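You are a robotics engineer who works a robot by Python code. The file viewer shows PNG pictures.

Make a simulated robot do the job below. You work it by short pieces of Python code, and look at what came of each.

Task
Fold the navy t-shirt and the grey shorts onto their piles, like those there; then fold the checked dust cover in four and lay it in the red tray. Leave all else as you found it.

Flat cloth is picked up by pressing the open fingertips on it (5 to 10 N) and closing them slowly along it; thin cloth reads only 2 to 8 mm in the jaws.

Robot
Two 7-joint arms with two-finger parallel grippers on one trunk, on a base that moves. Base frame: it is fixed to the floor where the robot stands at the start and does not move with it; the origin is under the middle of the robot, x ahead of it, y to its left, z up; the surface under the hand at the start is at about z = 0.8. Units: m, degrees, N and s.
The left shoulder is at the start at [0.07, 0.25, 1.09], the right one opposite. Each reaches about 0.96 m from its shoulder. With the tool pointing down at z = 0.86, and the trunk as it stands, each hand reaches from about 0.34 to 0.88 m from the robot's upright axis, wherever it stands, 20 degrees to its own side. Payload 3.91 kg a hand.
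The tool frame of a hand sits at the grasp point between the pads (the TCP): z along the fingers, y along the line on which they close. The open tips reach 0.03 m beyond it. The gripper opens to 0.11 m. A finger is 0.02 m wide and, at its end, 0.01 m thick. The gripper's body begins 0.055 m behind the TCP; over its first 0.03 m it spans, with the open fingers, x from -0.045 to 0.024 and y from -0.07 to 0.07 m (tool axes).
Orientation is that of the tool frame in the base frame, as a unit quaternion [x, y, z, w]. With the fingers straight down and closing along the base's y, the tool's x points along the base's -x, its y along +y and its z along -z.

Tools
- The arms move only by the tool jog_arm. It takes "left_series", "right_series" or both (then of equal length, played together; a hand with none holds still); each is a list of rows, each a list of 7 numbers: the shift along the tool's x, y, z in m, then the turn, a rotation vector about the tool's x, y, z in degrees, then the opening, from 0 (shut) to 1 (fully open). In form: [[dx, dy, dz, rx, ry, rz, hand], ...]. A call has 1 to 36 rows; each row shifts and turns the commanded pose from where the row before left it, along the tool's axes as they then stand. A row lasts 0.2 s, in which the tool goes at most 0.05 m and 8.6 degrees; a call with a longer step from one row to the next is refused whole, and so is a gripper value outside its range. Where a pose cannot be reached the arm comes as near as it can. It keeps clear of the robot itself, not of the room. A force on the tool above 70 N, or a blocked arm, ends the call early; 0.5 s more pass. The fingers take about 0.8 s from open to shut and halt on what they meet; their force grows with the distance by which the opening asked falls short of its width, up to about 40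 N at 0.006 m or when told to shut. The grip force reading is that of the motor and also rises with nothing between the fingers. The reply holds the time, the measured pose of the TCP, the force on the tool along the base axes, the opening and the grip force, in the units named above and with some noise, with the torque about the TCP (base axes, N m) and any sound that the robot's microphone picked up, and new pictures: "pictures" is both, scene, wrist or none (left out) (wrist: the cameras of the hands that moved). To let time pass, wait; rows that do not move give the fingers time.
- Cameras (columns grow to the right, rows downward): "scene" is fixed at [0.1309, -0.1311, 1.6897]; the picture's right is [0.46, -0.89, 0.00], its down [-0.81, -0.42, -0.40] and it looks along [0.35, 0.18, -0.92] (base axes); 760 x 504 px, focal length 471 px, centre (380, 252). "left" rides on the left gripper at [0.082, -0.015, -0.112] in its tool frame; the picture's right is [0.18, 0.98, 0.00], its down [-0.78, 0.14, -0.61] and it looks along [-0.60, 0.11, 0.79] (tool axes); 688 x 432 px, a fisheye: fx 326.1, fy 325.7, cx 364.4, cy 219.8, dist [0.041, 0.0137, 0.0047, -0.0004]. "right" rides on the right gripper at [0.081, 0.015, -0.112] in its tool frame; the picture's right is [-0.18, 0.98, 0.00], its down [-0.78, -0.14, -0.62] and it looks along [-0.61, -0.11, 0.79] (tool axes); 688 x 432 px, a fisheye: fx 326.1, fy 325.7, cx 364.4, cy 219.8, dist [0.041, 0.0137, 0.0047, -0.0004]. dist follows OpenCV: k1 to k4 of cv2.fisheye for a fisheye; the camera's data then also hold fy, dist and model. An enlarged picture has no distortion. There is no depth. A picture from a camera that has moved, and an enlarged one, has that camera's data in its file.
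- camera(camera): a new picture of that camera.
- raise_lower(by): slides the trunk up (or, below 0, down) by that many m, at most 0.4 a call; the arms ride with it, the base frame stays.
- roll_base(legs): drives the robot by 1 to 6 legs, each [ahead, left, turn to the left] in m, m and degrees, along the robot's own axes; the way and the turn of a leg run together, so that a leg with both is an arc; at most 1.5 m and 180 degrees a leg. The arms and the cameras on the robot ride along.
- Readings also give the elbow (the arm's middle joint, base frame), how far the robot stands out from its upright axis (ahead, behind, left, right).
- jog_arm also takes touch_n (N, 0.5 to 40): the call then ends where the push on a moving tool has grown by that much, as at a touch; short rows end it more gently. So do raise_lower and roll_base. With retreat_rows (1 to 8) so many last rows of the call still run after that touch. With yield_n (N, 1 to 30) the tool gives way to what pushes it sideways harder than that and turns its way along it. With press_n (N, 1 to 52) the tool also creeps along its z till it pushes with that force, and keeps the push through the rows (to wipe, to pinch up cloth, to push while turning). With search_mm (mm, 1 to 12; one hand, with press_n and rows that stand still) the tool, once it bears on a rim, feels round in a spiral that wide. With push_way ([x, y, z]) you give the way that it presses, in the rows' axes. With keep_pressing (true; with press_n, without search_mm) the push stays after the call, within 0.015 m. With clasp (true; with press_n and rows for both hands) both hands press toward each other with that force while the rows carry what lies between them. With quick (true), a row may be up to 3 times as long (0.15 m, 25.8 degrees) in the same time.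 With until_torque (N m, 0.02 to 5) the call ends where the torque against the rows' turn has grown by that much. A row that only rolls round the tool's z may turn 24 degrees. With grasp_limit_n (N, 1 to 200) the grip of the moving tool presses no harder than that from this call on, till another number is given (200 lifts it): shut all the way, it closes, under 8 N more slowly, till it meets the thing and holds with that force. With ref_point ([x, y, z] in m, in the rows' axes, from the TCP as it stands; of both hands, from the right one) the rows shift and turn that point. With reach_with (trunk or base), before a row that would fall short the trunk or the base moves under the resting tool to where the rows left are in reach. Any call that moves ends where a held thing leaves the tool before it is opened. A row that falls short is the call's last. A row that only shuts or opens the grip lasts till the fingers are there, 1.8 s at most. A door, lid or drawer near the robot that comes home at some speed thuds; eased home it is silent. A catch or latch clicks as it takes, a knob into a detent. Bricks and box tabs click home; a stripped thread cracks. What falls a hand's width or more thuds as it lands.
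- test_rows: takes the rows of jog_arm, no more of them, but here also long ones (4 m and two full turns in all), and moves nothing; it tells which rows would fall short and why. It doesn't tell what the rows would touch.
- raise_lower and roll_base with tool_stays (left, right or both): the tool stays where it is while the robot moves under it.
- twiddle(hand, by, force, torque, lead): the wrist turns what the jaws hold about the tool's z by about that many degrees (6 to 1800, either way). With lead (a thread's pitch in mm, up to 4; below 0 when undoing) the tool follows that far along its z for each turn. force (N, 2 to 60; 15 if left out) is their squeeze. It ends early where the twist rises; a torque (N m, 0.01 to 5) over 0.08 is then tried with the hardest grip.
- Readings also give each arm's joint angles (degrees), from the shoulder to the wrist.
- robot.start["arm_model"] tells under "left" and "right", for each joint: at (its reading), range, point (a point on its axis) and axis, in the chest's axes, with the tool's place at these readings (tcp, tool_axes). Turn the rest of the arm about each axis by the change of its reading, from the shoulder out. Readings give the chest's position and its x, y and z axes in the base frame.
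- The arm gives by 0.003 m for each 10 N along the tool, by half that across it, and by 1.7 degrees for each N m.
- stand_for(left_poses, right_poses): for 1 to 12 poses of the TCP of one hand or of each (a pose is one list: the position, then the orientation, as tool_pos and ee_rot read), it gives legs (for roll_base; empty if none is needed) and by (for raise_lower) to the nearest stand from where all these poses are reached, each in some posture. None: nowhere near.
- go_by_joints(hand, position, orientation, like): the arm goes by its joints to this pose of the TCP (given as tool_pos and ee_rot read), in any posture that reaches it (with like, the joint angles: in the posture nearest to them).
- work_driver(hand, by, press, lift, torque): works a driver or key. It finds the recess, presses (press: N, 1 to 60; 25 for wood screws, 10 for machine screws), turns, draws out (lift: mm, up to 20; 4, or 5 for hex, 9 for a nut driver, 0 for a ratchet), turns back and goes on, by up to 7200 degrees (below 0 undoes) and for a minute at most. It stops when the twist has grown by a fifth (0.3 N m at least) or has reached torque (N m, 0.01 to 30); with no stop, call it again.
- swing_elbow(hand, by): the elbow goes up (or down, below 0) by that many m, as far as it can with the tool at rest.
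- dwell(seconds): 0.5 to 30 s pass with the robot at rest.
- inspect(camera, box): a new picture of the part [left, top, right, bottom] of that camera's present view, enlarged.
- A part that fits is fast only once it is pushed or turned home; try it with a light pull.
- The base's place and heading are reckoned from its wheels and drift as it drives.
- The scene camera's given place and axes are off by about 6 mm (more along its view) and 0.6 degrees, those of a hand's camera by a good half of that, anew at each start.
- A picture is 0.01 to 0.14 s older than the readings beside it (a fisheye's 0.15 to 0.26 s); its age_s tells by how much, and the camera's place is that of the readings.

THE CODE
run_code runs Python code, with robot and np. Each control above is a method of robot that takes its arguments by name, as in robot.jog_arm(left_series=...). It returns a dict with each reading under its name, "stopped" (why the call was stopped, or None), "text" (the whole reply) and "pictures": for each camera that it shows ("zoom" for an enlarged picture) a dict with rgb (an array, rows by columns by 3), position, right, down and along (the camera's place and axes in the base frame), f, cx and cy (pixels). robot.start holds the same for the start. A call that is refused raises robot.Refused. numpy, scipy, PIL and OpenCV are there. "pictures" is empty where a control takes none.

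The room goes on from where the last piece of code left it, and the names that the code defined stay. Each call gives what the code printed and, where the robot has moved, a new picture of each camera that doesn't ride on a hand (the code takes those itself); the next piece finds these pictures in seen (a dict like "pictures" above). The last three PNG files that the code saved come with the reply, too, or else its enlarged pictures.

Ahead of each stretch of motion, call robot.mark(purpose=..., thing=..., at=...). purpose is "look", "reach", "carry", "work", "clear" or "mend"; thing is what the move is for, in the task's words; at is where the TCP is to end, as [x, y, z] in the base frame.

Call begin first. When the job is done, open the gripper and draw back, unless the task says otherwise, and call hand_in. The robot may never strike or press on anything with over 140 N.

Request:
begin()

```text
The code runs in /workdir/runs/start0.
time: 0.0
left_tool_pos: [0.4556, 0.2065, 0.9947]
left_ee_rot: [0.002, 1.0, 0.001, 0.002]
left_force: [0.0, 0.0, 0.0]
left_wrist_torque: [0.0, 0.0, 0.0]
left_grip_width: 0.11
left_finger_force: 0.0
left_joint angles: [77.3, 46.9, -58.0, 124.4, 95.3, -113.5, 75.9]
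left_elbow: [0.351, 0.53, 1.0371]
right_tool_pos: [0.4527, -0.2092, 0.9831]
right_ee_rot: [-0.004, 1.0, 0.003, -0.001]
right_force: [0.0, 0.0, 0.0]
right_wrist_torque: [0.0, 0.0, 0.0]
right_grip_width: 0.11
right_finger_force: 0.1
right_joint angles: [72.7, 46.5, -54.4, 125.3, -86.7, 115.1, -104.7]
right_elbow: [0.3479, -0.5289, 1.0159]
trunk travel left (down, up): [-0.525, 0.415]
robot x, y, heading: [0.0007, 0.0007, -0.1]
stands out: [0.5, 0.29, 0.61, 0.61]
chest position: [0.0038, -0.0, 1.0898]
chest axes: [[1.0, 0.0, -0.0036], [0.0, 1.0, 0.0], [0.0036, 0.0, 1.0]]
at 0 s; pictures: scene
```

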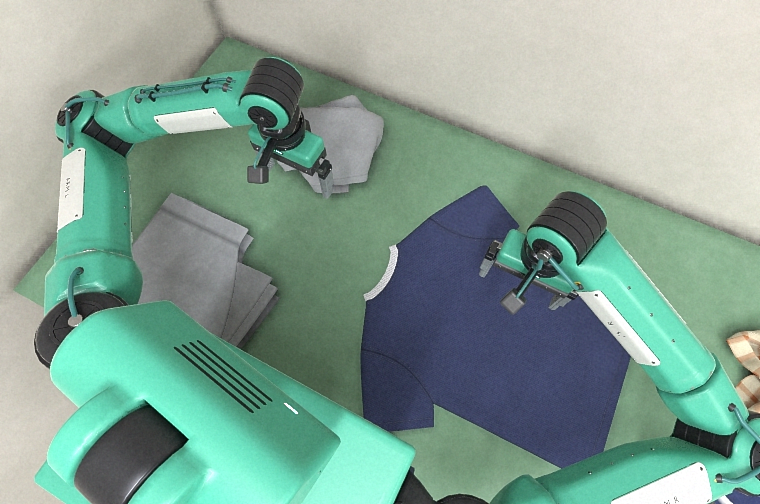

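```python
import numpy as np, cv2
from PIL import Image
print(robot.start.keys())
for k,v in robot.start.items():
    if k not in('pictures','text'): print(k,v)
pics={}
for c in ['scene','left','right']:
    r=robot.camera(camera=c)
    p=r['pictures'][c]; pics[c]=p
    print({k:v for k,v in p.items() if k!='rgb'})
    Image.fromarray(p['rgb']).resize((p['rgb'].shape[1]*2,p['rgb'].shape[0]*2),Image.LANCZOS).save(c+'.png')
```

```text
dict_keys(['stopped', 'text', 'time', 'left_tool_pos', 'left_ee_rot', 'left_force', 'left_wrist_torque', 'left_grip_width', 'left_finger_force', 'left_joint angles', 'left_elbow', 'right_tool_pos', 'right_ee_rot', 'right_force', 'right_wrist_torque', 'right_grip_width', 'right_finger_force', 'right_joint angles', 'right_elbow', 'trunk travel left (down, up)', 'robot x, y, heading', 'stands out', 'chest position', 'chest axes', 'pictures', 'arm_model'])
stopped None
time 0.0
left_tool_pos [0.4556, 0.2065, 0.9947]
left_ee_rot [0.002, 1.0, 0.001, 0.002]
left_force [0.0, 0.0, 0.0]
left_wrist_torque [0.0, 0.0, 0.0]
left_grip_width 0.11
left_finger_force 0.0
left_joint angles [77.3, 46.9, -58.0, 124.4, 95.3, -113.5, 75.9]
left_elbow [0.351, 0.53, 1.0371]
right_tool_pos [0.4527, -0.2092, 0.9831]
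right_ee_rot [-0.004, 1.0, 0.003, -0.001]
right_force [0.0, 0.0, 0.0]
right_wrist_torque [0.0, 0.0, 0.0]
right_grip_width 0.11
right_finger_force 0.1
right_joint angles [72.7, 46.5, -54.4, 125.3, -86.7, 115.1, -104.7]
right_elbow [0.3479, -0.5289, 1.0159]
trunk travel left (down, up) [-0.525, 0.415]
robot x, y, heading [0.0007, 0.0007, -0.1]
stands out [0.5, 0.29, 0.61, 0.61]
chest position [0.0038, -0.0, 1.0898]
chest axes [[1.0, 0.0, -0.0036], [0.0, 1.0, 0.0], [0.0036, 0.0, 1.0]]
arm_model {'left': {'at': [77.26, 46.89, -58.04, 124.42, 95.25, -113.46, 75.87], 'range': [[-66.0, 170.0], [-23.0, 147.0], [-147.0, 147.0], [2.0, 144.0], [-164.0, 164.0], [-115.0, 115.0], [-172.0, 172.0]], 'point': [[0.0661, 0.1744, 0.0006], [0.0661, 0.25, 0.0006], [0.1461, 0.3376, -0.0172], [0.3473, 0.5305, -0.0511], [0.3921, 0.4305, -0.002], [0.4466, 0.2063, 0.0984], [0.4471, 0.2064, 0.0434]], 'axis': [[0.0, -1.0, 0.0], [0.2171, 0.0, 0.9762], [-0.6671, -0.7301, 0.1484], [0.193, -0.3617, -0.9121], [-0.2165, 0.891, -0.3991], [-0.9707, -0.2403, -0.0098], [-0.0098, -0.0012, 1.0]], 'slides': [False, False, False, False, False, False, False], 'tcp': [0.4484, 0.2065, -0.0916], 'tool_axes': [[-0.9999, 0.0041, -0.0098], [0.004, 1.0, 0.0013], [0.0098, 0.0012, -1.0]]}, 'right': {'at': [72.66, 46.51, -54.42, 125.29, -86.74, 115.07, -104.65], 'range': [[-66.0, 170.0], [-23.0, 147.0], [-147.0, 147.0], [2.0, 144.0], [-164.0, 164.0], [-115.0, 115.0], [-172.0, 172.0]], 'point': [[0.0661, -0.1744, 0.0006], [0.0661, -0.25, 0.0006], [0.145, -0.337, -0.0238], [0.3439, -0.529, -0.0729], [0.3892, -0.4306, -0.021], [0.4446, -0.2102, 0.0869], [0.4449, -0.21, 0.0319]], 'axis': [[0.0, -1.0, 0.0], [-0.2947, 0.0, -0.9556], [0.6577, -0.7255, -0.2028], [-0.1637, -0.4004, 0.9016], [0.2202, 0.876, 0.429], [-0.9694, 0.2455,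 -0.0038], [0.0051, 0.0047, -1.0]], 'slides': [False, False, False, False, False, False, False], 'tcp': [0.4456, -0.2093, -0.1031], 'tool_axes': [[-1.0, -0.0077, -0.0052], [-0.0077, 1.0, 0.0047], [0.0051, 0.0047, -1.0]]}}
{'position': array([ 0.1309, -0.1311,  1.6897]), 'right': array([ 0.4603, -0.8878,  0.    ]), 'down': array([-0.8144, -0.4222, -0.3981]), 'along': array([ 0.3534,  0.1832, -0.9173]), 'f': 471.4, 'cx': 380.0, 'cy': 252.0, 'age_s': 0.045}
{'position': array([0.3727, 0.1918, 1.1068]), 'right': array([-0.1738,  0.9848,  0.0023]), 'down': array([0.7753, 0.1354, 0.6168]), 'along': array([ 0.6072,  0.109 , -0.7871]), 'f': 326.1, 'cx': 364.4, 'cy': 219.8, 'fy': 325.7, 'dist': array([ 0.041 ,  0.0137,  0.0047, -0.0004]), 'model': 'fisheye', 'age_s': 0.205}
{'position': array([ 0.3709, -0.1964,  1.0953]), 'right': array([0.1709, 0.9853, 0.0054]), 'down': array([ 0.7785, -0.1384,  0.6122]), 'along': array([ 0.604 , -0.1004, -0.7907]), 'f': 326.1, 'cx': 364.4, 'cy': 219.8, 'fy': 325.7, 'dist': array([ 0.041 ,  0.0137,  0.0047, -0.0004]), 'model': 'fisheye', 'age_s': 0.24}
at 0 s; pictures: scene.png, left.png, right.png
```

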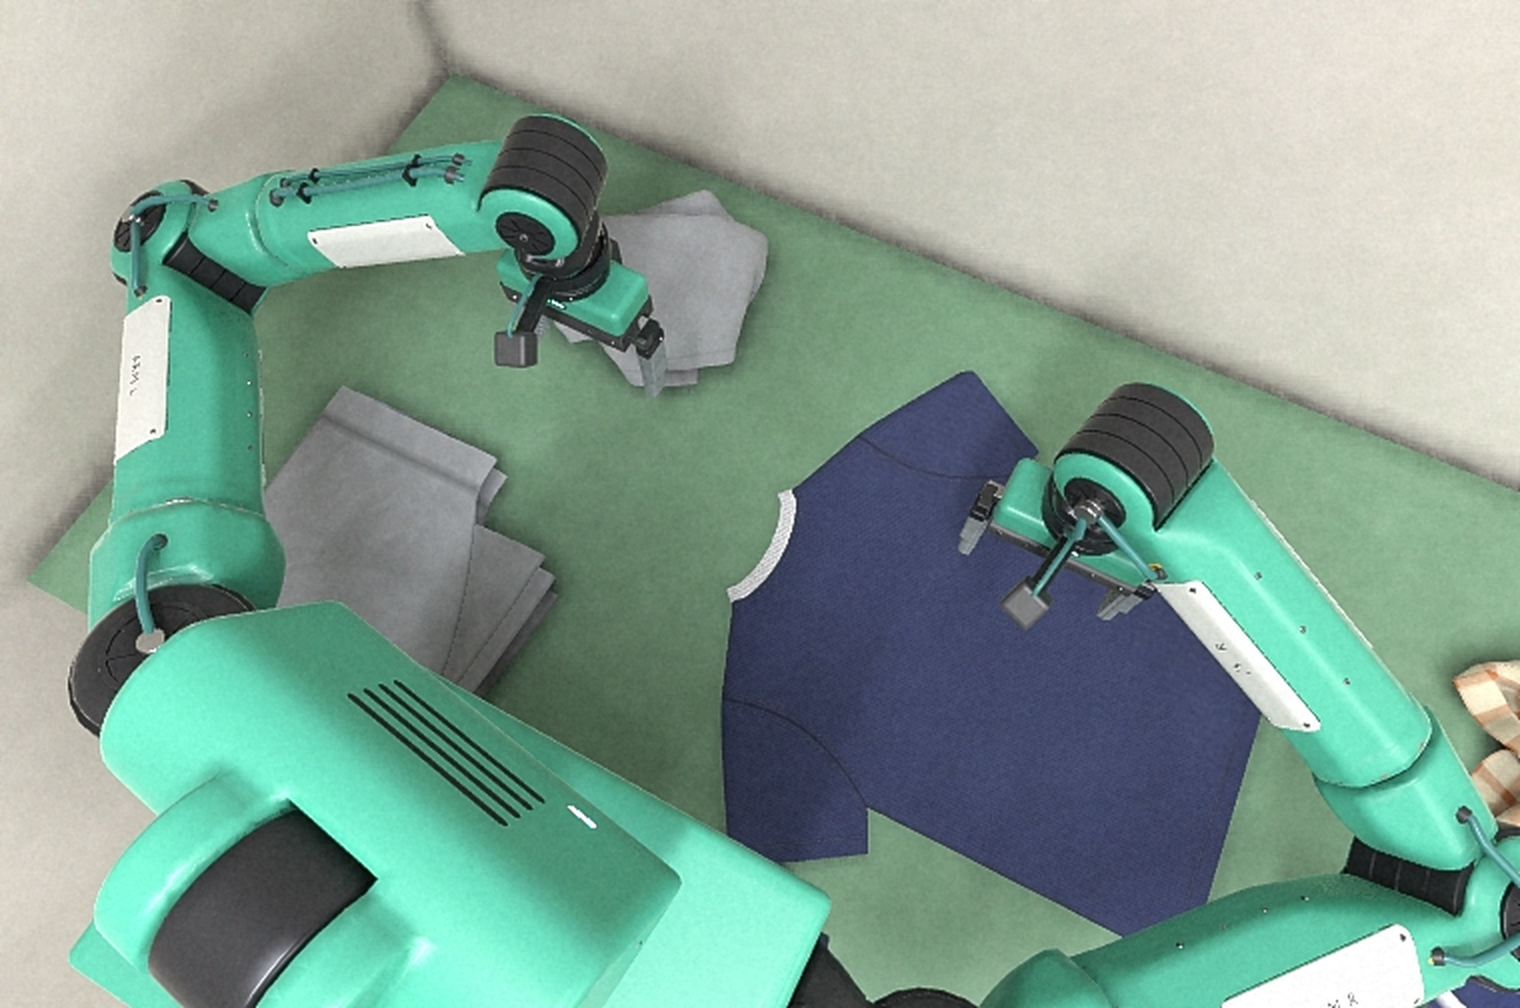

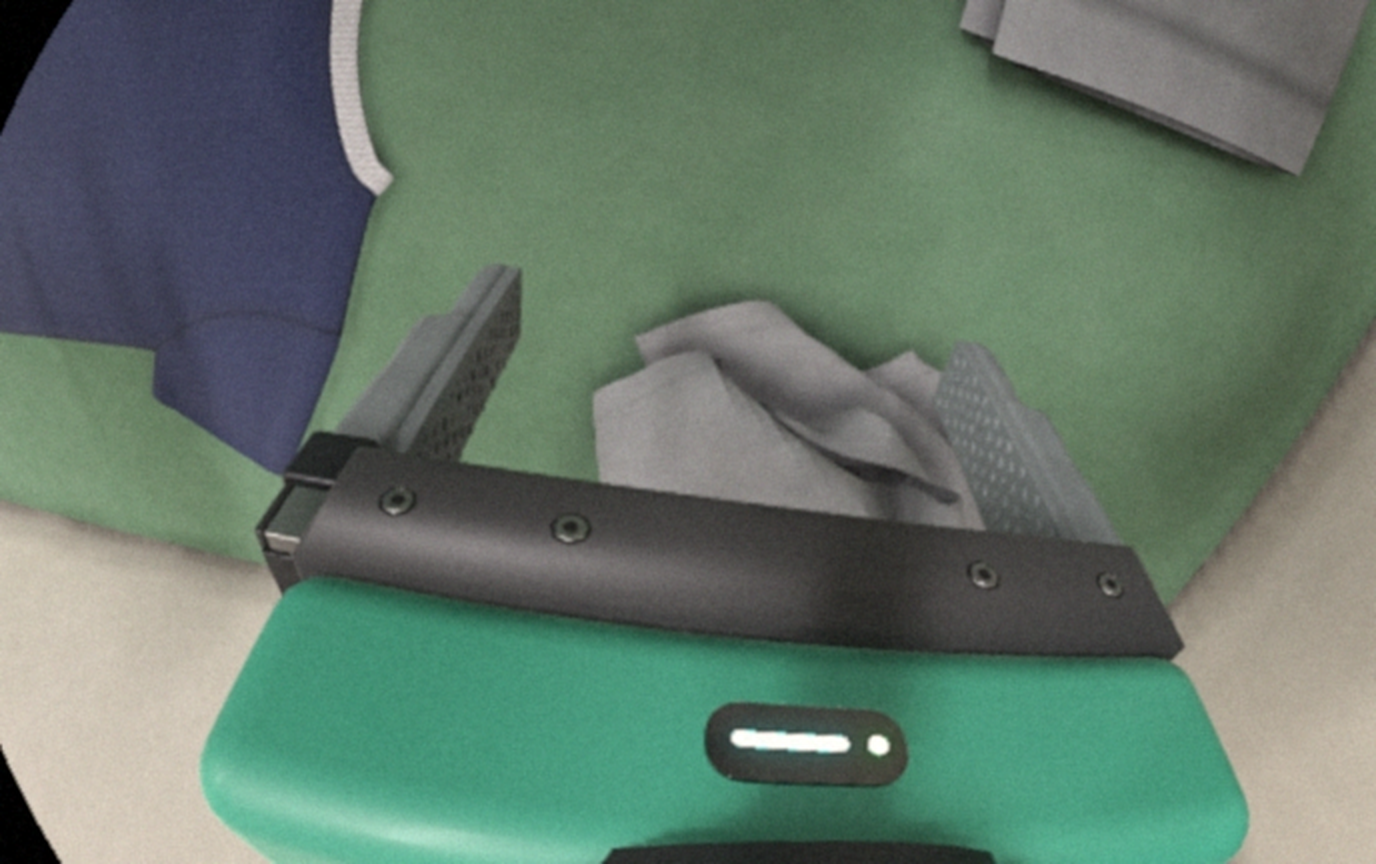

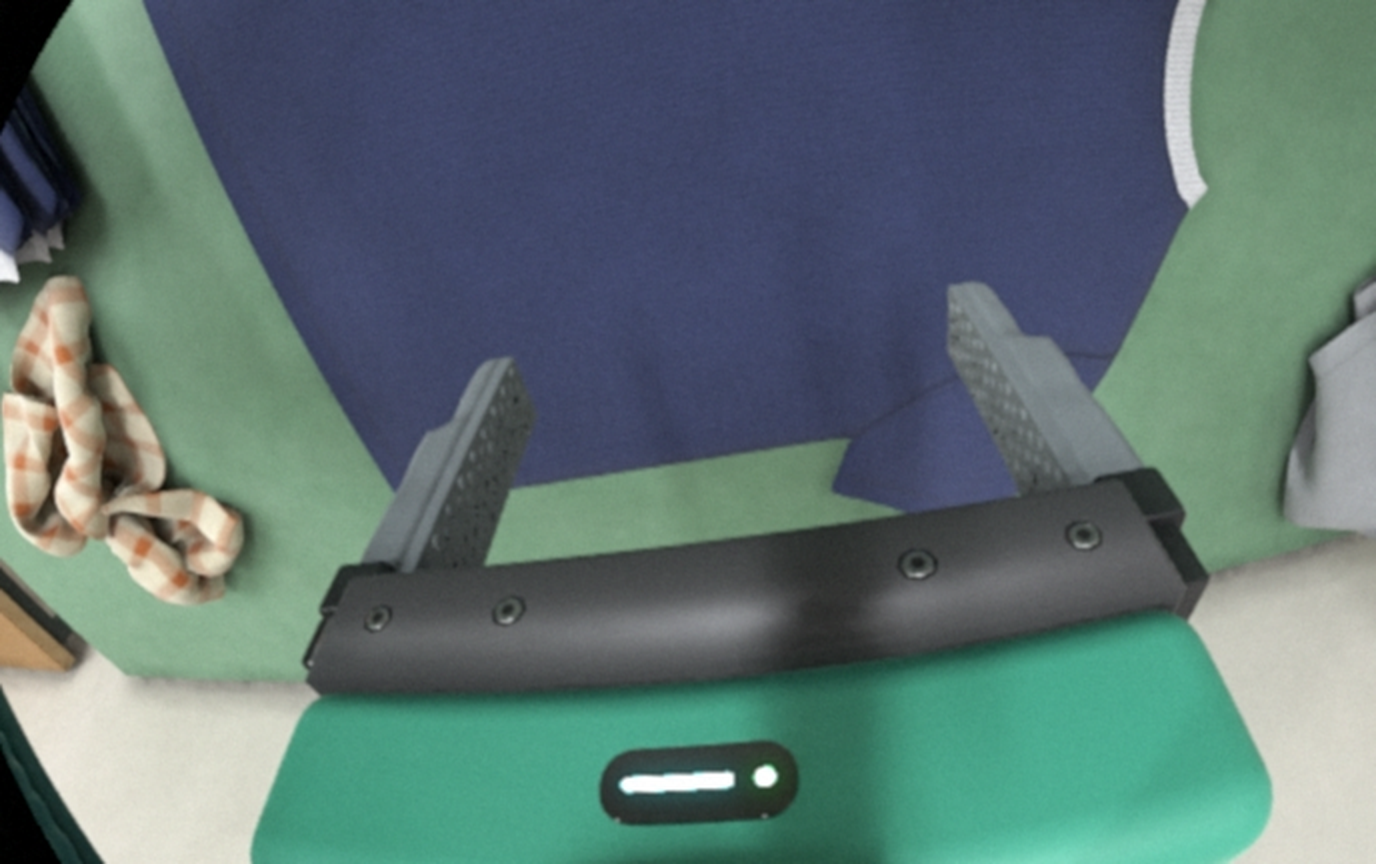

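```python
from scipy.spatial.transform import Rotation as Rot
def proj(p,P):
    P=np.asarray(P,float); d=P-p['position']
    x=d@p['right']; y=d@p['down']; z=d@p['along']
    if p.get('model')=='fisheye':
        r=np.hypot(x,y)+1e-12; th=np.arctan2(r,z); k=p['dist']
        td=th*(1+k[0]*th**2+k[1]*th**4+k[2]*th**6+k[3]*th**8)
        u=p['cx']+p['f']*td*x/r; v=p['cy']+p['fy']*td*y/r
        bad=th>1.45
    else:
        u=p['cx']+p['f']*x/z; v=p['cy']+p['f']*y/z; bad=z<=0
    u=np.where(bad,-1e4,u); v=np.where(bad,-1e4,v)
    return np.stack([u,v],-1)
def ray(p,u,v):
    if p.get('model')=='fisheye':
        a=(u-p['cx'])/p['f']; b=(v-p['cy'])/p['fy']; td=np.hypot(a,b)+1e-12; k=p['dist']; th=td
        for _ in range(30):
            th=th-(th*(1+k[0]*th**2+k[1]*th**4+k[2]*th**6+k[3]*th**8)-td)/(1+3*k[0]*th**2+5*k[1]*th**4+7*k[2]*th**6+9*k[3]*th**8)
        d=np.sin(th)*(a/td*p['right']+b/td*p['down'])+np.cos(th)*p['along']
    else:
        d=(u-p['cx'])/p['f']*p['right']+(v-p['cy'])/p['f']*p['down']+p['along']
    return d/np.linalg.norm(d)
def hit(p,u,v,z=0.8):
    d=ray(p,u,v); return p['position']+d*(z-p['position'][2])/d[2]
def top(p,xr=(0.0,1.0),yr=(-1.1,0.9),z=0.8,res=0.00125,grid=0.1,name=None):
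    xs=np.arange(xr[1],xr[0],-res); ys=np.arange(yr[1],yr[0],-res)
    X,Y=np.meshgrid(xs,ys,indexing='ij')
    uv=proj(p,np.stack([X,Y,np.full_like(X,z)],-1)).astype(np.float32)
    im=cv2.remap(p['rgb'],uv[...,0],uv[...,1],cv2.INTER_CUBIC)
    if grid:
        ov=im.copy()
        for gx in np.arange(np.ceil(xr[0]/grid-1e-6)*grid,xr[1]+1e-6,grid):
            r=int(round((xr[1]-gx)/res)); cv2.line(ov,(0,r),(im.shape[1],r),(255,255,0),1)
        for gy in np.arange(np.ceil(yr[0]/grid-1e-6)*grid,yr[1]+1e-6,grid):
            c=int(round((yr[1]-gy)/res)); cv2.line(ov,(c,0),(c,im.shape[0]),(255,255,0),1)
        im=cv2.addWeighted(im,0.75,ov,0.25,0)
        for gx in np.arange(np.ceil(xr[0]/grid-1e-6)*grid,xr[1]+1e-6,grid):
            r=int(round((xr[1]-gx)/res)); cv2.putText(im,'%.2f'%gx,(2,r-2),0,0.42,(255,0,0),1)
        for gy in np.arange(np.ceil(yr[0]/grid-1e-6)*grid,yr[1]+1e-6,grid):
            c=int(round((yr[1]-gy)/res)); cv2.putText(im,'%.2f'%gy,(c+2,12),0,0.42,(255,0,0),1)
    if name: Image.fromarray(im).save(name)
    return im
for c in pics: top(pics[c],name='t_'+c+'.png')
```

```text
at 0 s; pictures: t_scene.png, t_left.png, t_right.png
```

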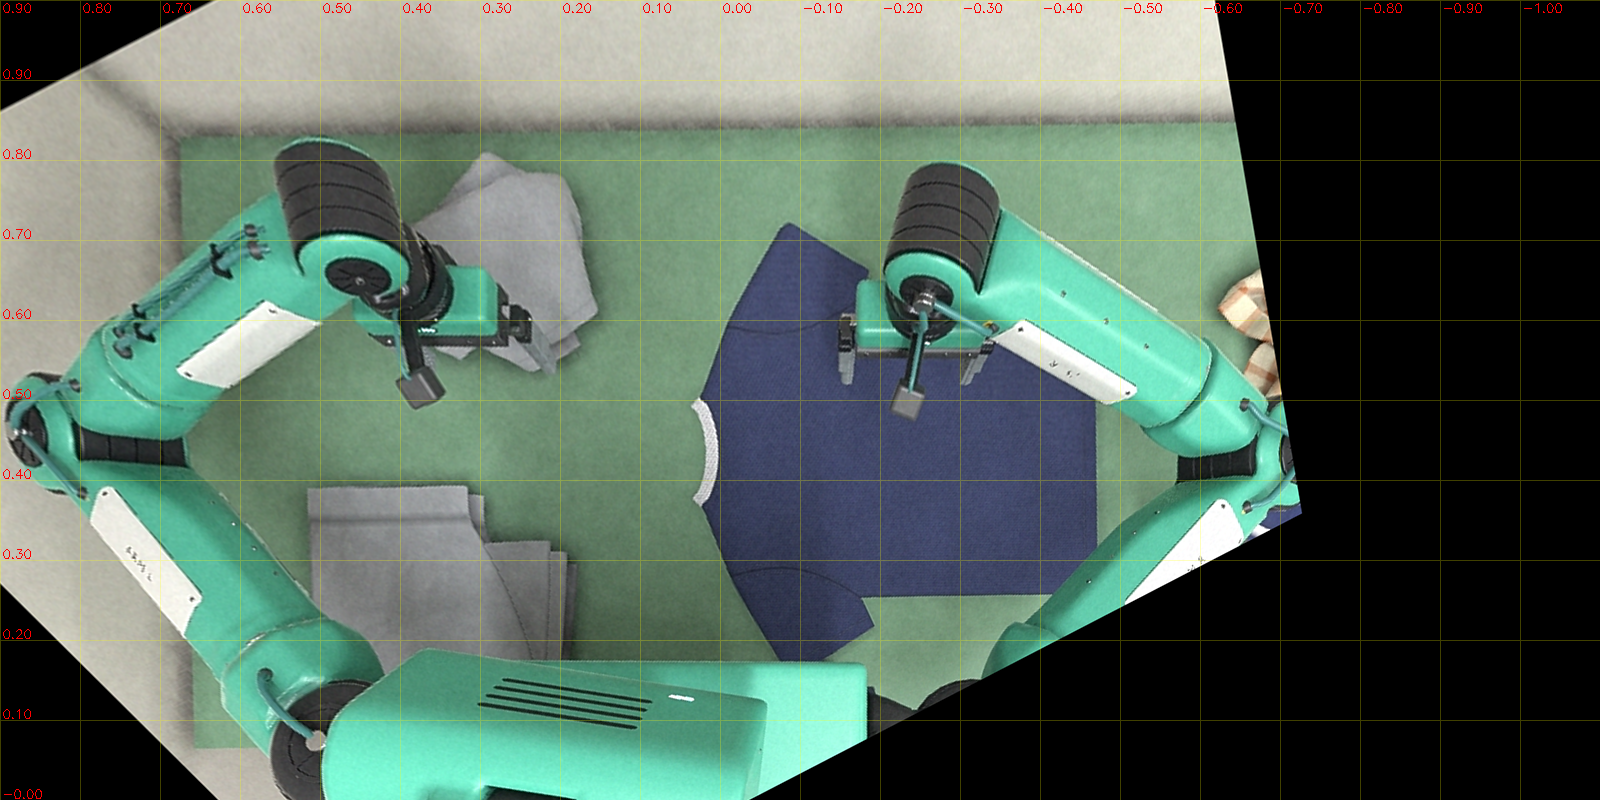

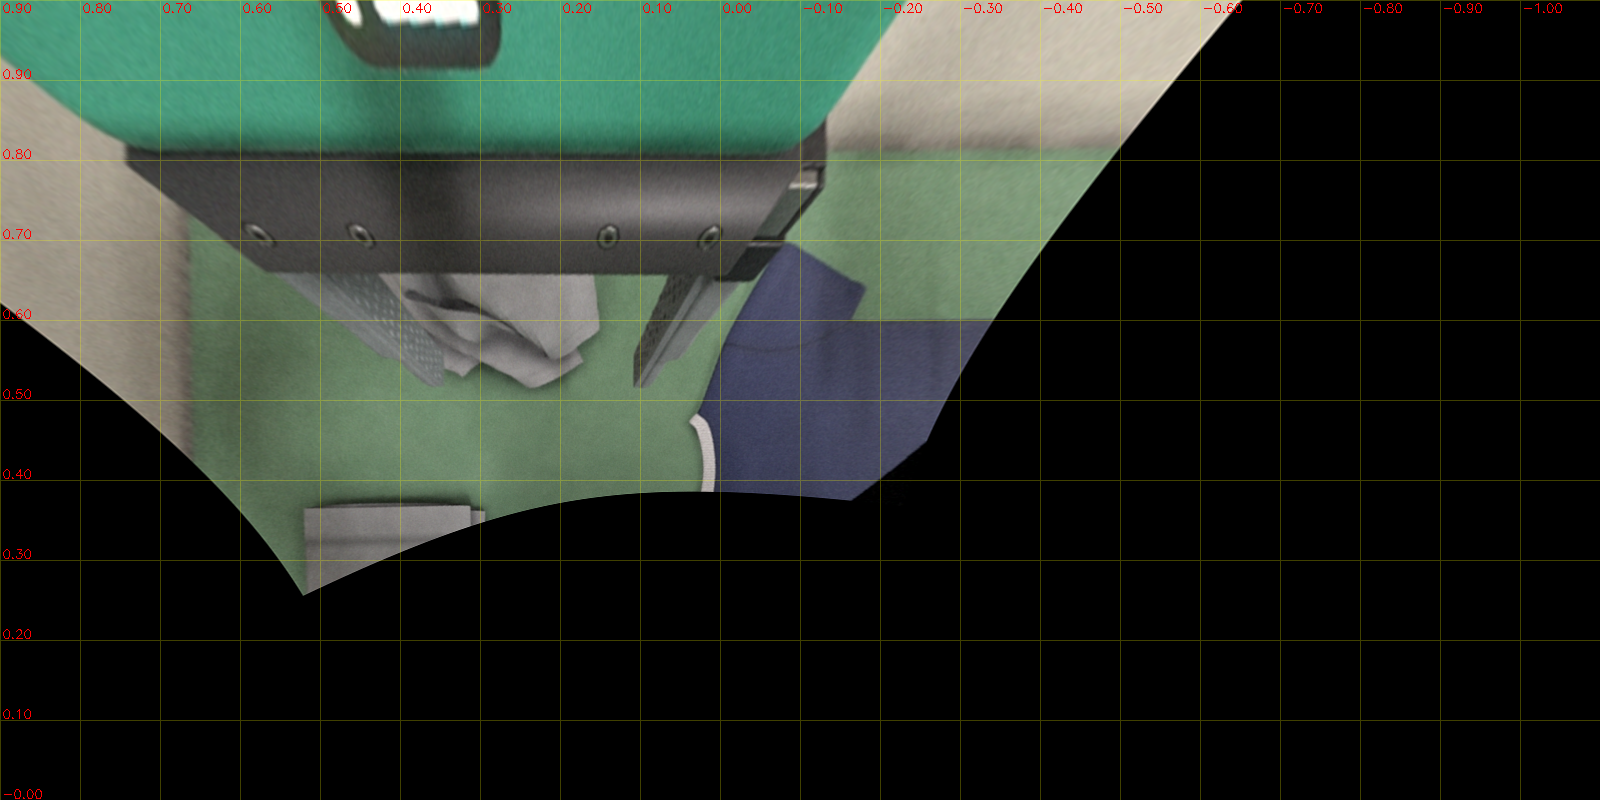

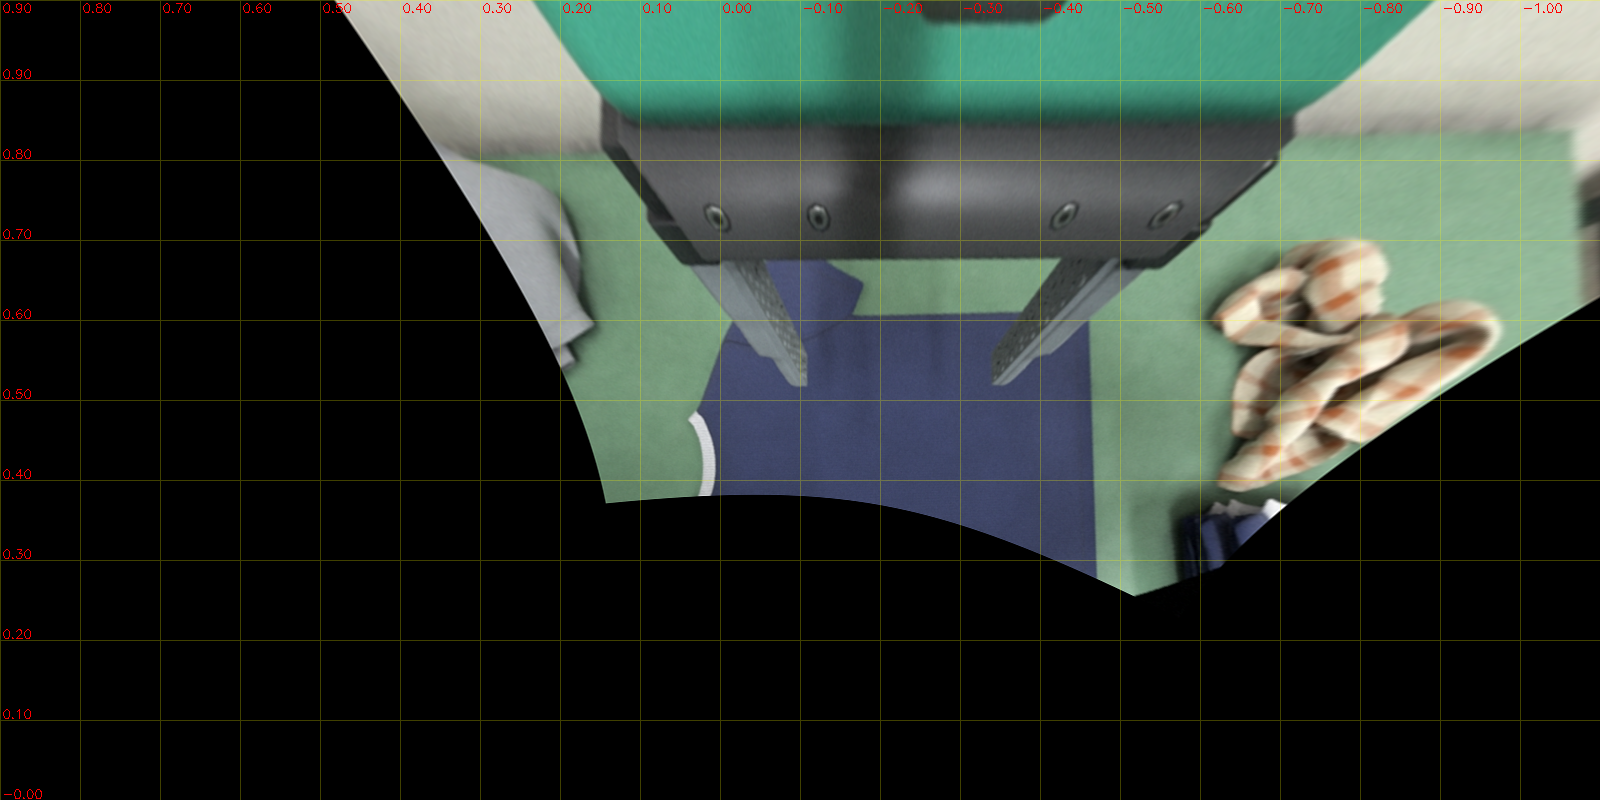

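```python
def Rdown(yaw=0,pitch=0,roll=0):
    # fingers down, closing along base y at yaw 0; pitch>0 : fingers lean to point ahead (in the yawed frame)
    return Rot.from_euler('z',yaw,degrees=True)*Rot.from_euler('x',roll,degrees=True)*Rot.from_euler('y',-pitch,degrees=True)*Rot.from_quat([0,1,0,0])
def P7(p,R): return [float(a) for a in list(p)+list(R.as_quat())]
print(Rdown(0,20).apply([0,0,1]))
L=[P7([0.2,-0.06,0.83],Rdown()),P7([0.66,-0.08,0.83],Rdown()),P7([0.45,-0.06,0.98],Rdown())]
Rr=[P7([0.27,-0.45,0.83],Rdown()),P7([0.59,-0.45,0.83],Rdown()),P7([0.45,-0.45,0.98],Rdown())]
print(robot.stand_for(left_poses=L,right_poses=Rr))
r=robot.inspect(camera='scene',box=[110,170,310,370]); Image.fromarray(r['pictures']['zoom']['rgb']).save('z1.png'); print(r['pictures']['zoom']['rgb'].shape)
r=robot.inspect(camera='right',box=[0,0,170,340]); Image.fromarray(r['pictures']['zoom']['rgb']).save('z2.png')
r=robot.inspect(camera='scene',box=[250,70,400,220]); Image.fromarray(r['pictures']['zoom']['rgb']).save('z3.png')
```

```text
[ 0.34202014  0.         -0.93969262]
{'stopped': None, 'text': 'legs: [[0.0, -0.075, 0.0], [0.0, 0.0, -15.0]]\nby: 0.1', 'legs': [[0.0, -0.075, 0.0], [0.0, 0.0, -15.0]], 'by': 0.1, 'pictures': {}}
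(504, 760, 3)
at 0 s; pictures: scene, z1.png, z2.png, z3.png
```

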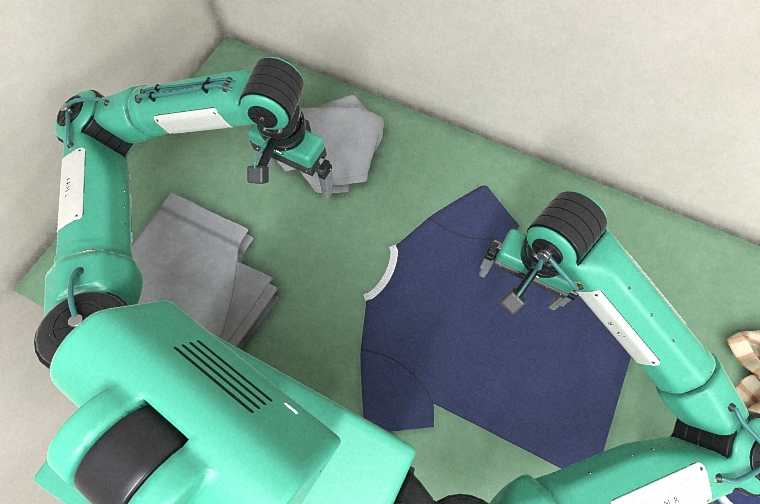

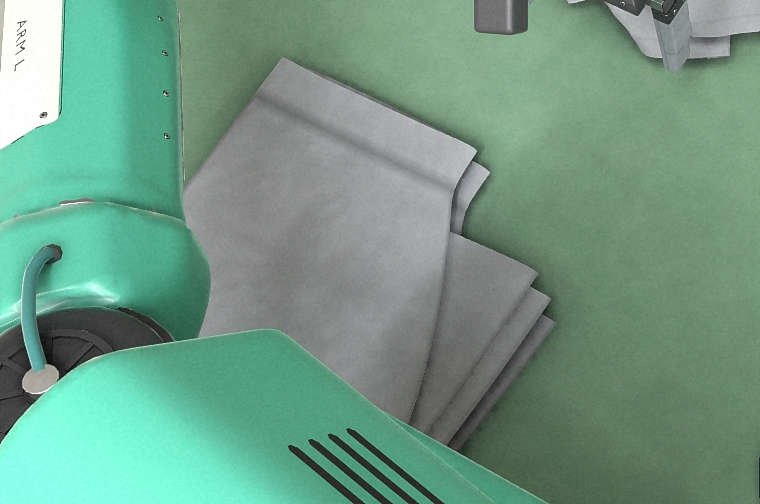

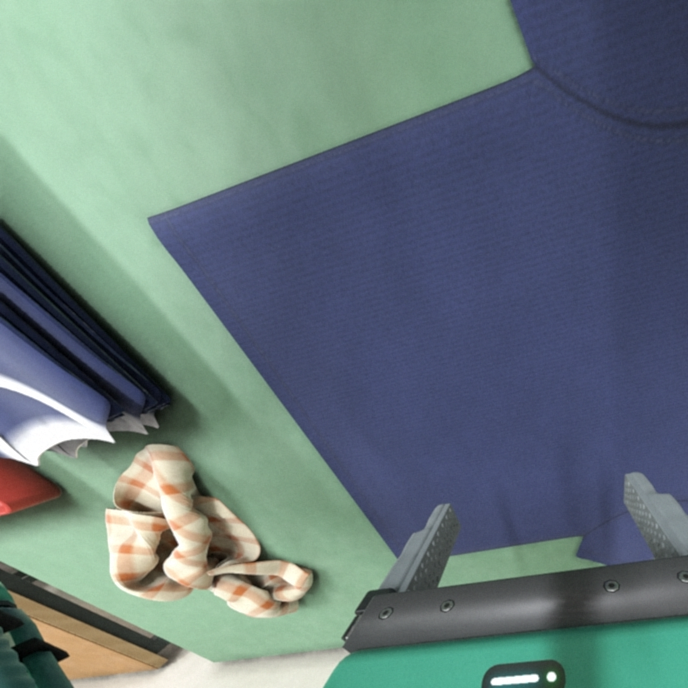

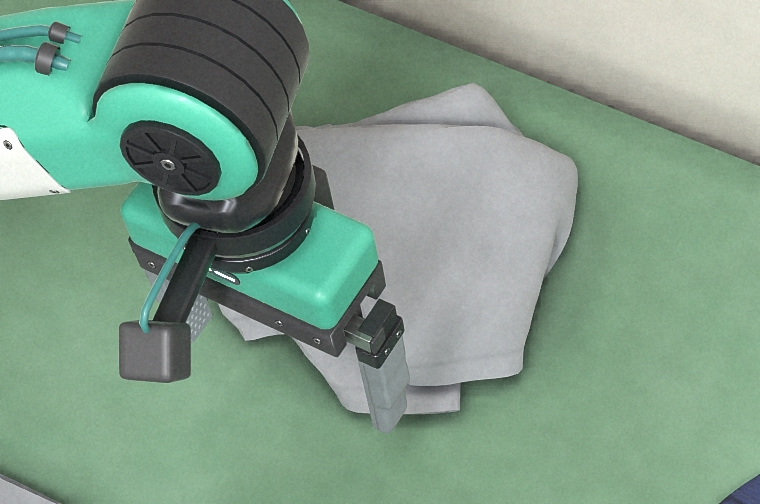

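```python
def zoom(cam,box,name=None):
    r=robot.inspect(camera=cam,box=[int(b) for b in box]); p=r['pictures']['zoom']
    if name: Image.fromarray(p['rgb']).save(name)
    return p
p=zoom('right',[0,0,40,200],'z1.png'); print({k:v for k,v in p.items() if k!='rgb'})
AM=robot.start['arm_model']
def fk(side,q):
    m=AM[side]; dq=np.radians(np.asarray(q)-np.array(m['at']))
    R=np.eye(3); t=np.zeros(3); pts=[]; axs=[]
    for i in range(7):
        a=np.array(m['axis'][i]); a=a/np.linalg.norm(a); pt=np.array(m['point'][i])
        pts.append(R@pt+t); axs.append(R@a)
        Ri=Rot.from_rotvec(a*dq[i]).as_matrix()
        t=t+R@(pt-Ri@pt); R=R@Ri
    T=np.array(m['tool_axes']).T
    return R@np.array(m['tcp'])+t, R@T, np.array(pts), np.array(axs)
def ik(side,p,R,q0=None,it=120):
    m=AM[side]; rg=np.array(m['range']); q=np.array(m['at'] if q0 is None else q0,float); Rm=R.as_matrix()
    for k in range(it):
        pp,RR,pts,axs=fk(side,q)
        e=np.r_[p-pp,0.3*Rot.from_matrix(Rm@RR.T).as_rotvec()]
        if np.linalg.norm(e)<3e-4: break
        J=np.vstack([np.cross(axs,pp-pts).T,0.3*axs.T])
        free=np.ones(7,bool)
        for _ in range(3):
            Jf=J*free
            d=np.degrees(Jf.T@np.linalg.solve(Jf@Jf.T+1e-4*np.eye(6),e))
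            lim=((q<=rg[:,0]+1.01)&(d<0))|((q>=rg[:,1]-1.01)&(d>0))
            if not (lim&free).any(): break
            free&=~lim
        d*=min(1,10/max(1e-9,abs(d).max()))
        q=np.clip(q+d,rg[:,0]+1,rg[:,1]-1)
    return q,np.linalg.norm(e),pts[3]
for h in [0,0.1,0.2,0.3]:
  for z in [0.83,1.0,1.2]:
    print('trunk',h,'z',z)
    for y in [0.4,0.2,0.0,-0.2]:
        s=''
        for x in np.arange(0.15,0.96,0.05):
            q,e,el=ik('left',np.array([x,y,z-1.09-h]),Rdown())
            s+=' #' if e<1e-3 else ' .'
        print('  y=%5.2f'%y,s)
```

```text
{'position': array([ 0.3709, -0.1964,  1.0953]), 'right': array([0.1709, 0.9853, 0.0054]), 'down': array([ 0.7785, -0.1384,  0.6122]), 'along': array([ 0.604 , -0.1004, -0.7907]), 'f': 334.0, 'cx': 716.2, 'cy': 716.2, 'age_s': 0.24}
trunk 0 z 0.83
  y= 0.40  . . . # # # # # # # # # # # . . .
  y= 0.20  . . . . # # # # # # # # # # . . .
  y= 0.00  . # # # # # # # # # # # # . . . .
  y=-0.20  . # # # # # # # # # # . . . . . .
trunk 0 z 1.0
  y= 0.40  . . . # # # # # # # # # # # . . .
  y= 0.20  . . . . # # # # # # # # # # . . .
  y= 0.00  . # # # # # # # # # # # # . . . .
  y=-0.20  # # # # # # # # # # # . . . . . .
trunk 0 z 1.2
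  y= 0.40  . . . . . # # # # # # # # . . . .
  y= 0.20  # # # # # # # # # # # # # . . . .
  y= 0.00  # # # # # # # # # # # # . . . . .
  y=-0.20  # # # # # # # # # . . . . . . . .
trunk 0.1 z 0.83
  y= 0.40  . . # # # # # # # # # # # # . . .
  y= 0.20  . . . # # # # # # # # # # # . . .
  y= 0.00  # # # # # # # # # # # # # . . . .
  y=-0.20  # # # # # # # # # # . . . . . . .
trunk 0.1 z 1.0
  y= 0.40  . . . . # # # # # # # # # # . . .
  y= 0.20  . . . . # # # # # # # # # # . . .
  y= 0.00  . # # # # # # # # # # # # . . . .
  y=-0.20  . # # # # # # # # # # . . . . . .
trunk 0.1 z 1.2
  y= 0.40  . # # . # # # # # # # # # . . . .
  y= 0.20  . . . # # # # # # # # # # # . . .
  y= 0.00  # # # # # # # # # # # # # . . . .
  y=-0.20  # # # # # # # # # # . . . . . . .
trunk 0.2 z 0.83
  y= 0.40  # # # # # # # # # # # # # . . . .
  y= 0.20  # # # # # # # # # # # # # . . . .
  y= 0.00  # # # # # # # # # # # # . . . . .
  y=-0.20  # # # # # # # # # # . . . . . . .
trunk 0.2 z 1.0
  y= 0.40  . . . # # # # # # # # # # # . . .
  y= 0.20  . . . . # # # # # # # # # # . . .
  y= 0.00  . # # # # # # # # # # # # . . . .
  y=-0.20  # # # # # # # # # # # . . . . . .
trunk 0.2 z 1.2
  y= 0.40  . . . # # # # # # # # # # # . . .
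  y= 0.20  . . . . # # # # # # # # # # . . .
  y= 0.00  . # # # # # # # # # # # # . . . .
  y=-0.20  # # # # # # # # # # # . . . . . .
trunk 0.3 z 0.83
  y= 0.40  # # # # # # # # # # # # . . . . .
  y= 0.20  # # # # # # # # # # # # . . . . .
  y= 0.00  # # # # # # # # # # # . . . . . .
  y=-0.20  # # # # # # # # . . . . . . . . .
trunk 0.3 z 1.0
  y= 0.40  . # # # # # # # # # # # # . . . .
  y= 0.20  . . . # # # # # # # # # # # . . .
  y= 0.00  # # # # # # # # # # # # # . . . .
  y=-0.20  # # # # # # # # # # . . . . . . .
trunk 0.3 z 1.2
  y= 0.40  . . . . # # # # # # # # # # . . .
  y= 0.20  . . . . # # # # # # # # # # . . .
  y= 0.00  . # # # # # # # # # # # # . . . .
  y=-0.20  . # # # # # # # # # # . . . . . .
at 0 s; pictures: z1.png
```

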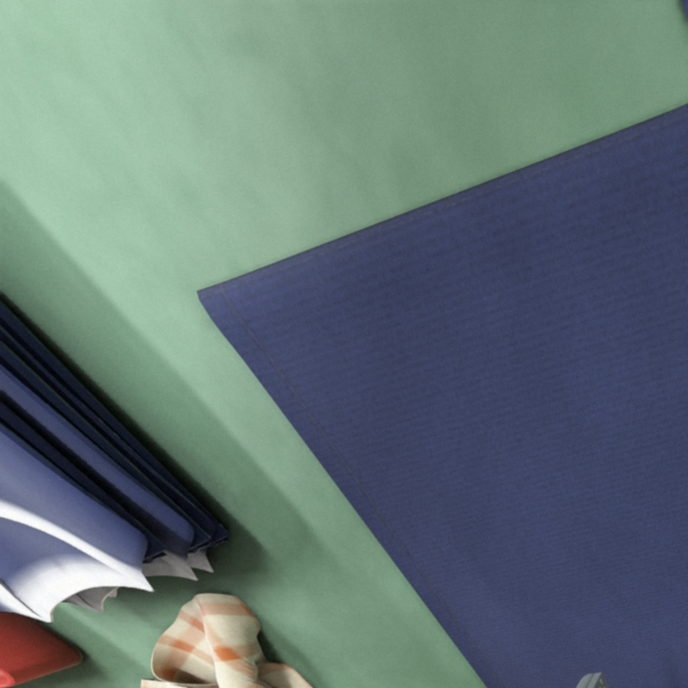

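```python
S={}
def upd(r):
    for k,v in r.items():
        if k not in('pictures','text'): S[k]=v
    return r
def st():
    for s in('left','right'):
        R=Rot.from_quat(S[s+'_ee_rot'])
        print(s,np.round(S[s+'_tool_pos'],4),'z',np.round(R.apply([0,0,1]),2),'y',np.round(R.apply([0,1,0]),2),'F',S[s+'_force'],'w',S[s+'_grip_width'],'g',S[s+'_finger_force'],'q',S[s+'_joint angles'])
    print('base',S['robot x, y, heading'],'chest',S['chest position'],'t',S['time'],'stopped',S['stopped'])
robot.mark(purpose='reach',thing='navy t-shirt',at=[0.355,-0.03,1.16])
upd(robot.raise_lower(by=0.17))
r=upd(robot.roll_base(legs=[[-0.10,-0.24,0]])); print(r['text'])
def cam(c):
    return robot.camera(camera=c)['pictures'][c]
ps=cam('scene'); top(ps,name='t_scene.png')
p=zoom('right',[0,0,300,220],'z1.png'); print({k:v for k,v in p.items() if k!='rgb'})
top(p,xr=(0,0.8),yr=(-1.2,-0.3),z=0.85,res=0.001,name='t_r.png')
```

```text
time: 4.7
left_tool_pos: [0.3581, -0.0206, 1.1633]
left_ee_rot: [-0.004, 1.0, 0.0, 0.0]
left_force: [0.0, 0.1, 0.0]
left_wrist_torque: [0.0, 0.0, 0.01]
left_grip_width: 0.11
left_finger_force: 0.1
left_joint angles: [77.5, 47.0, -58.3, 124.3, 95.4, -113.3, 75.9]
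left_elbow: [0.248, 0.2999, 1.2081]
right_tool_pos: [0.3588, -0.4363, 1.1528]
right_ee_rot: [-0.009, 1.0, 0.002, -0.002]
right_force: [0.0, 0.3, 0.1]
right_wrist_torque: [-0.03, 0.0, 0.0]
right_grip_width: 0.11
right_finger_force: 0.1
right_joint angles: [72.9, 46.5, -54.6, 125.2, -86.6, 115.0, -104.6]
right_elbow: [0.2551, -0.76, 1.1858]
trunk travel left (down, up): [-0.694, 0.246]
robot x, y, heading: [-0.0969, -0.2346, 0.3]
stands out: [0.51, 0.29, 0.62, 0.61]
chest position: [-0.0919, -0.2312, 1.2586]
chest axes: [[0.9999, 0.009, -0.0045], [-0.009, 1.0, -0.002], [0.0045, 0.0021, 1.0]]
{'position': array([ 0.2771, -0.4241,  1.2652]), 'right': array([0.1614, 0.9869, 0.0031]), 'down': array([ 0.7811, -0.1297,  0.6107]), 'along': array([ 0.6031, -0.0961, -0.7919]), 'f': 320.7, 'cx': 687.6, 'cy': 687.6, 'age_s': 0.229}
at 5 s; pictures: scene, t_scene.png, z1.png, t_r.png
```

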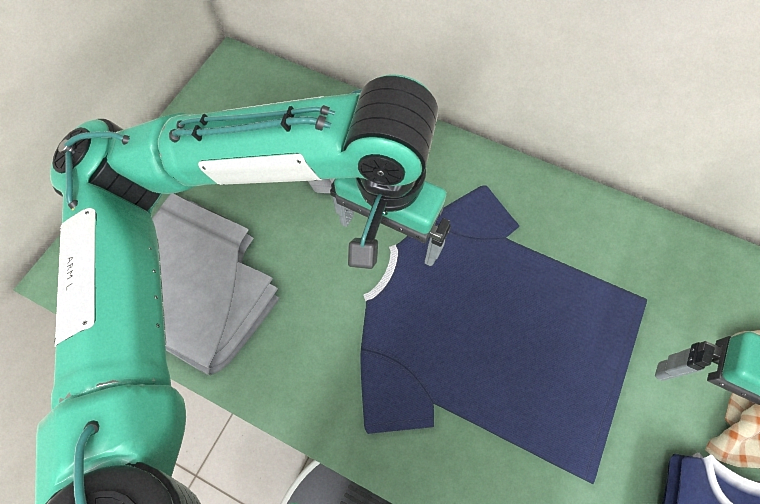

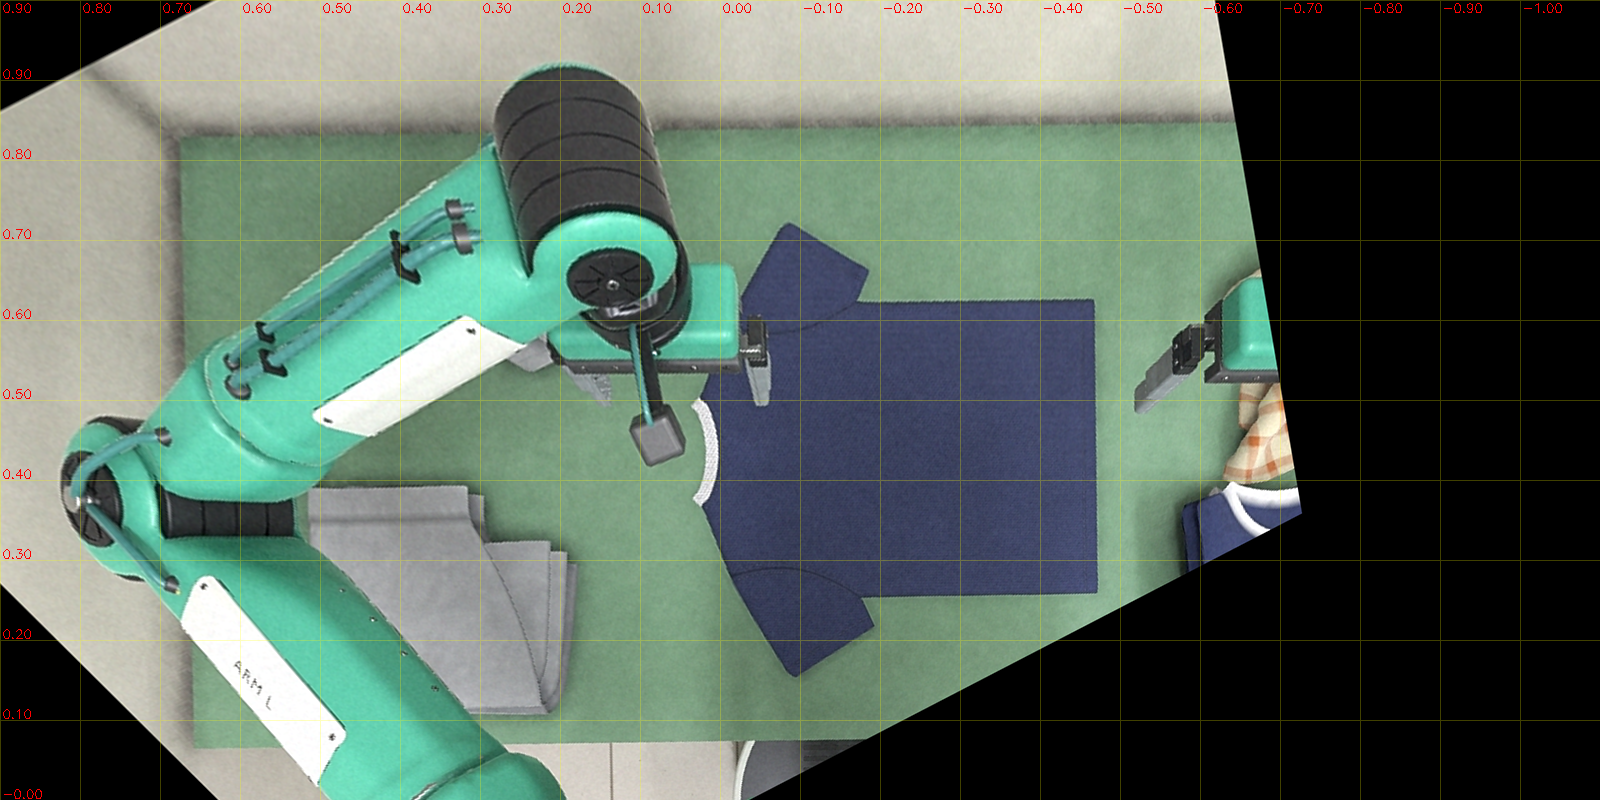

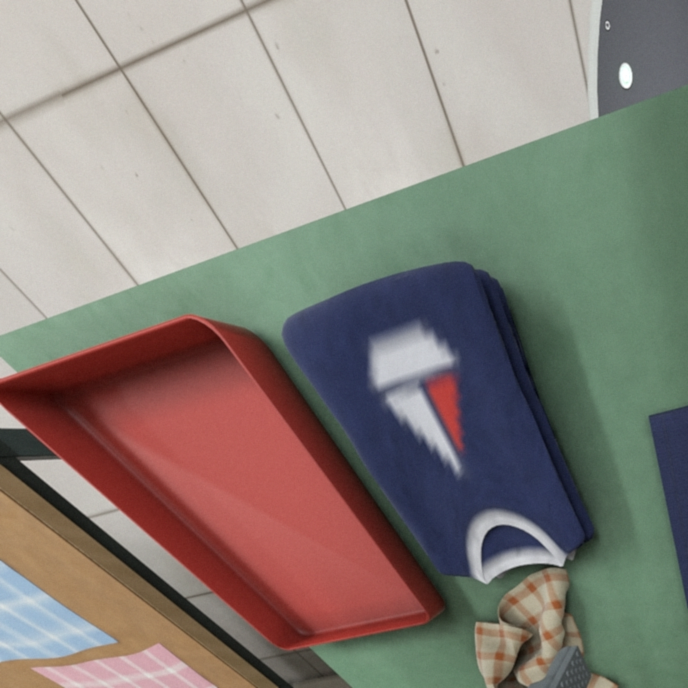

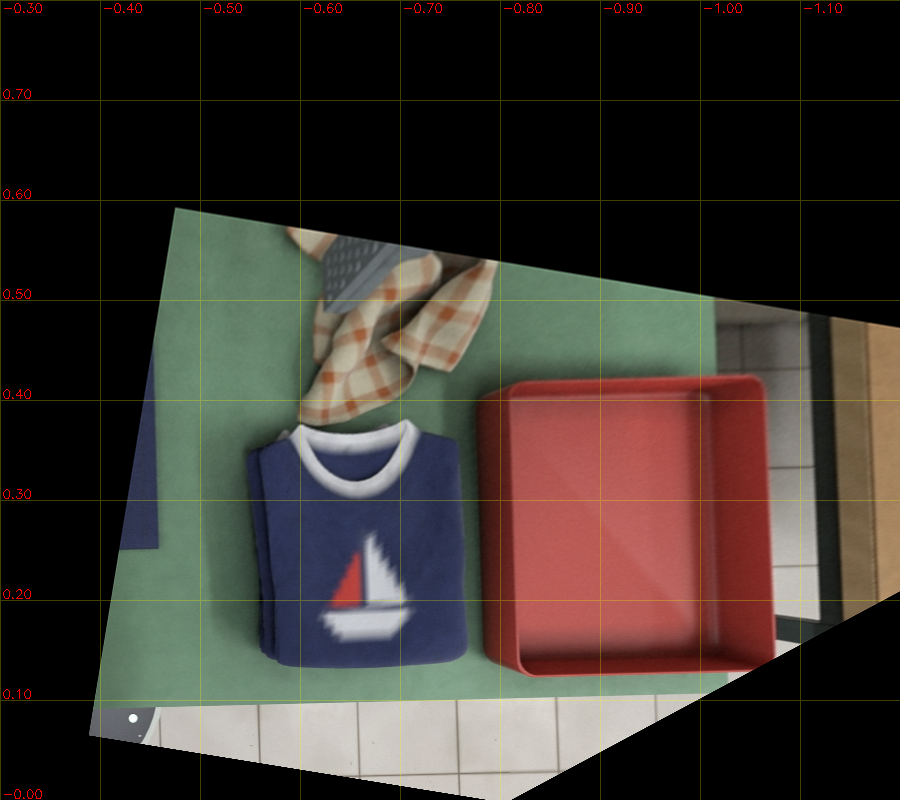

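```python
pr=cam('right'); Image.fromarray(pr['rgb']).resize((1376,864)).save('r.png')
p=zoom('right',[0,100,60,330],'z1.png'); print({k:v for k,v in p.items() if k!='rgb'})
p2=zoom('right',[60,0,200,140],'z2.png')
```

```text
{'position': array([ 0.2771, -0.4241,  1.2652]), 'right': array([0.1614, 0.9869, 0.0031]), 'down': array([ 0.7811, -0.1297,  0.6107]), 'along': array([ 0.6031, -0.0961, -0.7919]), 'f': 595.5, 'cx': 1261.5, 'cy': 359.8, 'age_s': 0.229}
at 5 s; pictures: r.png, z1.png, z2.png
```

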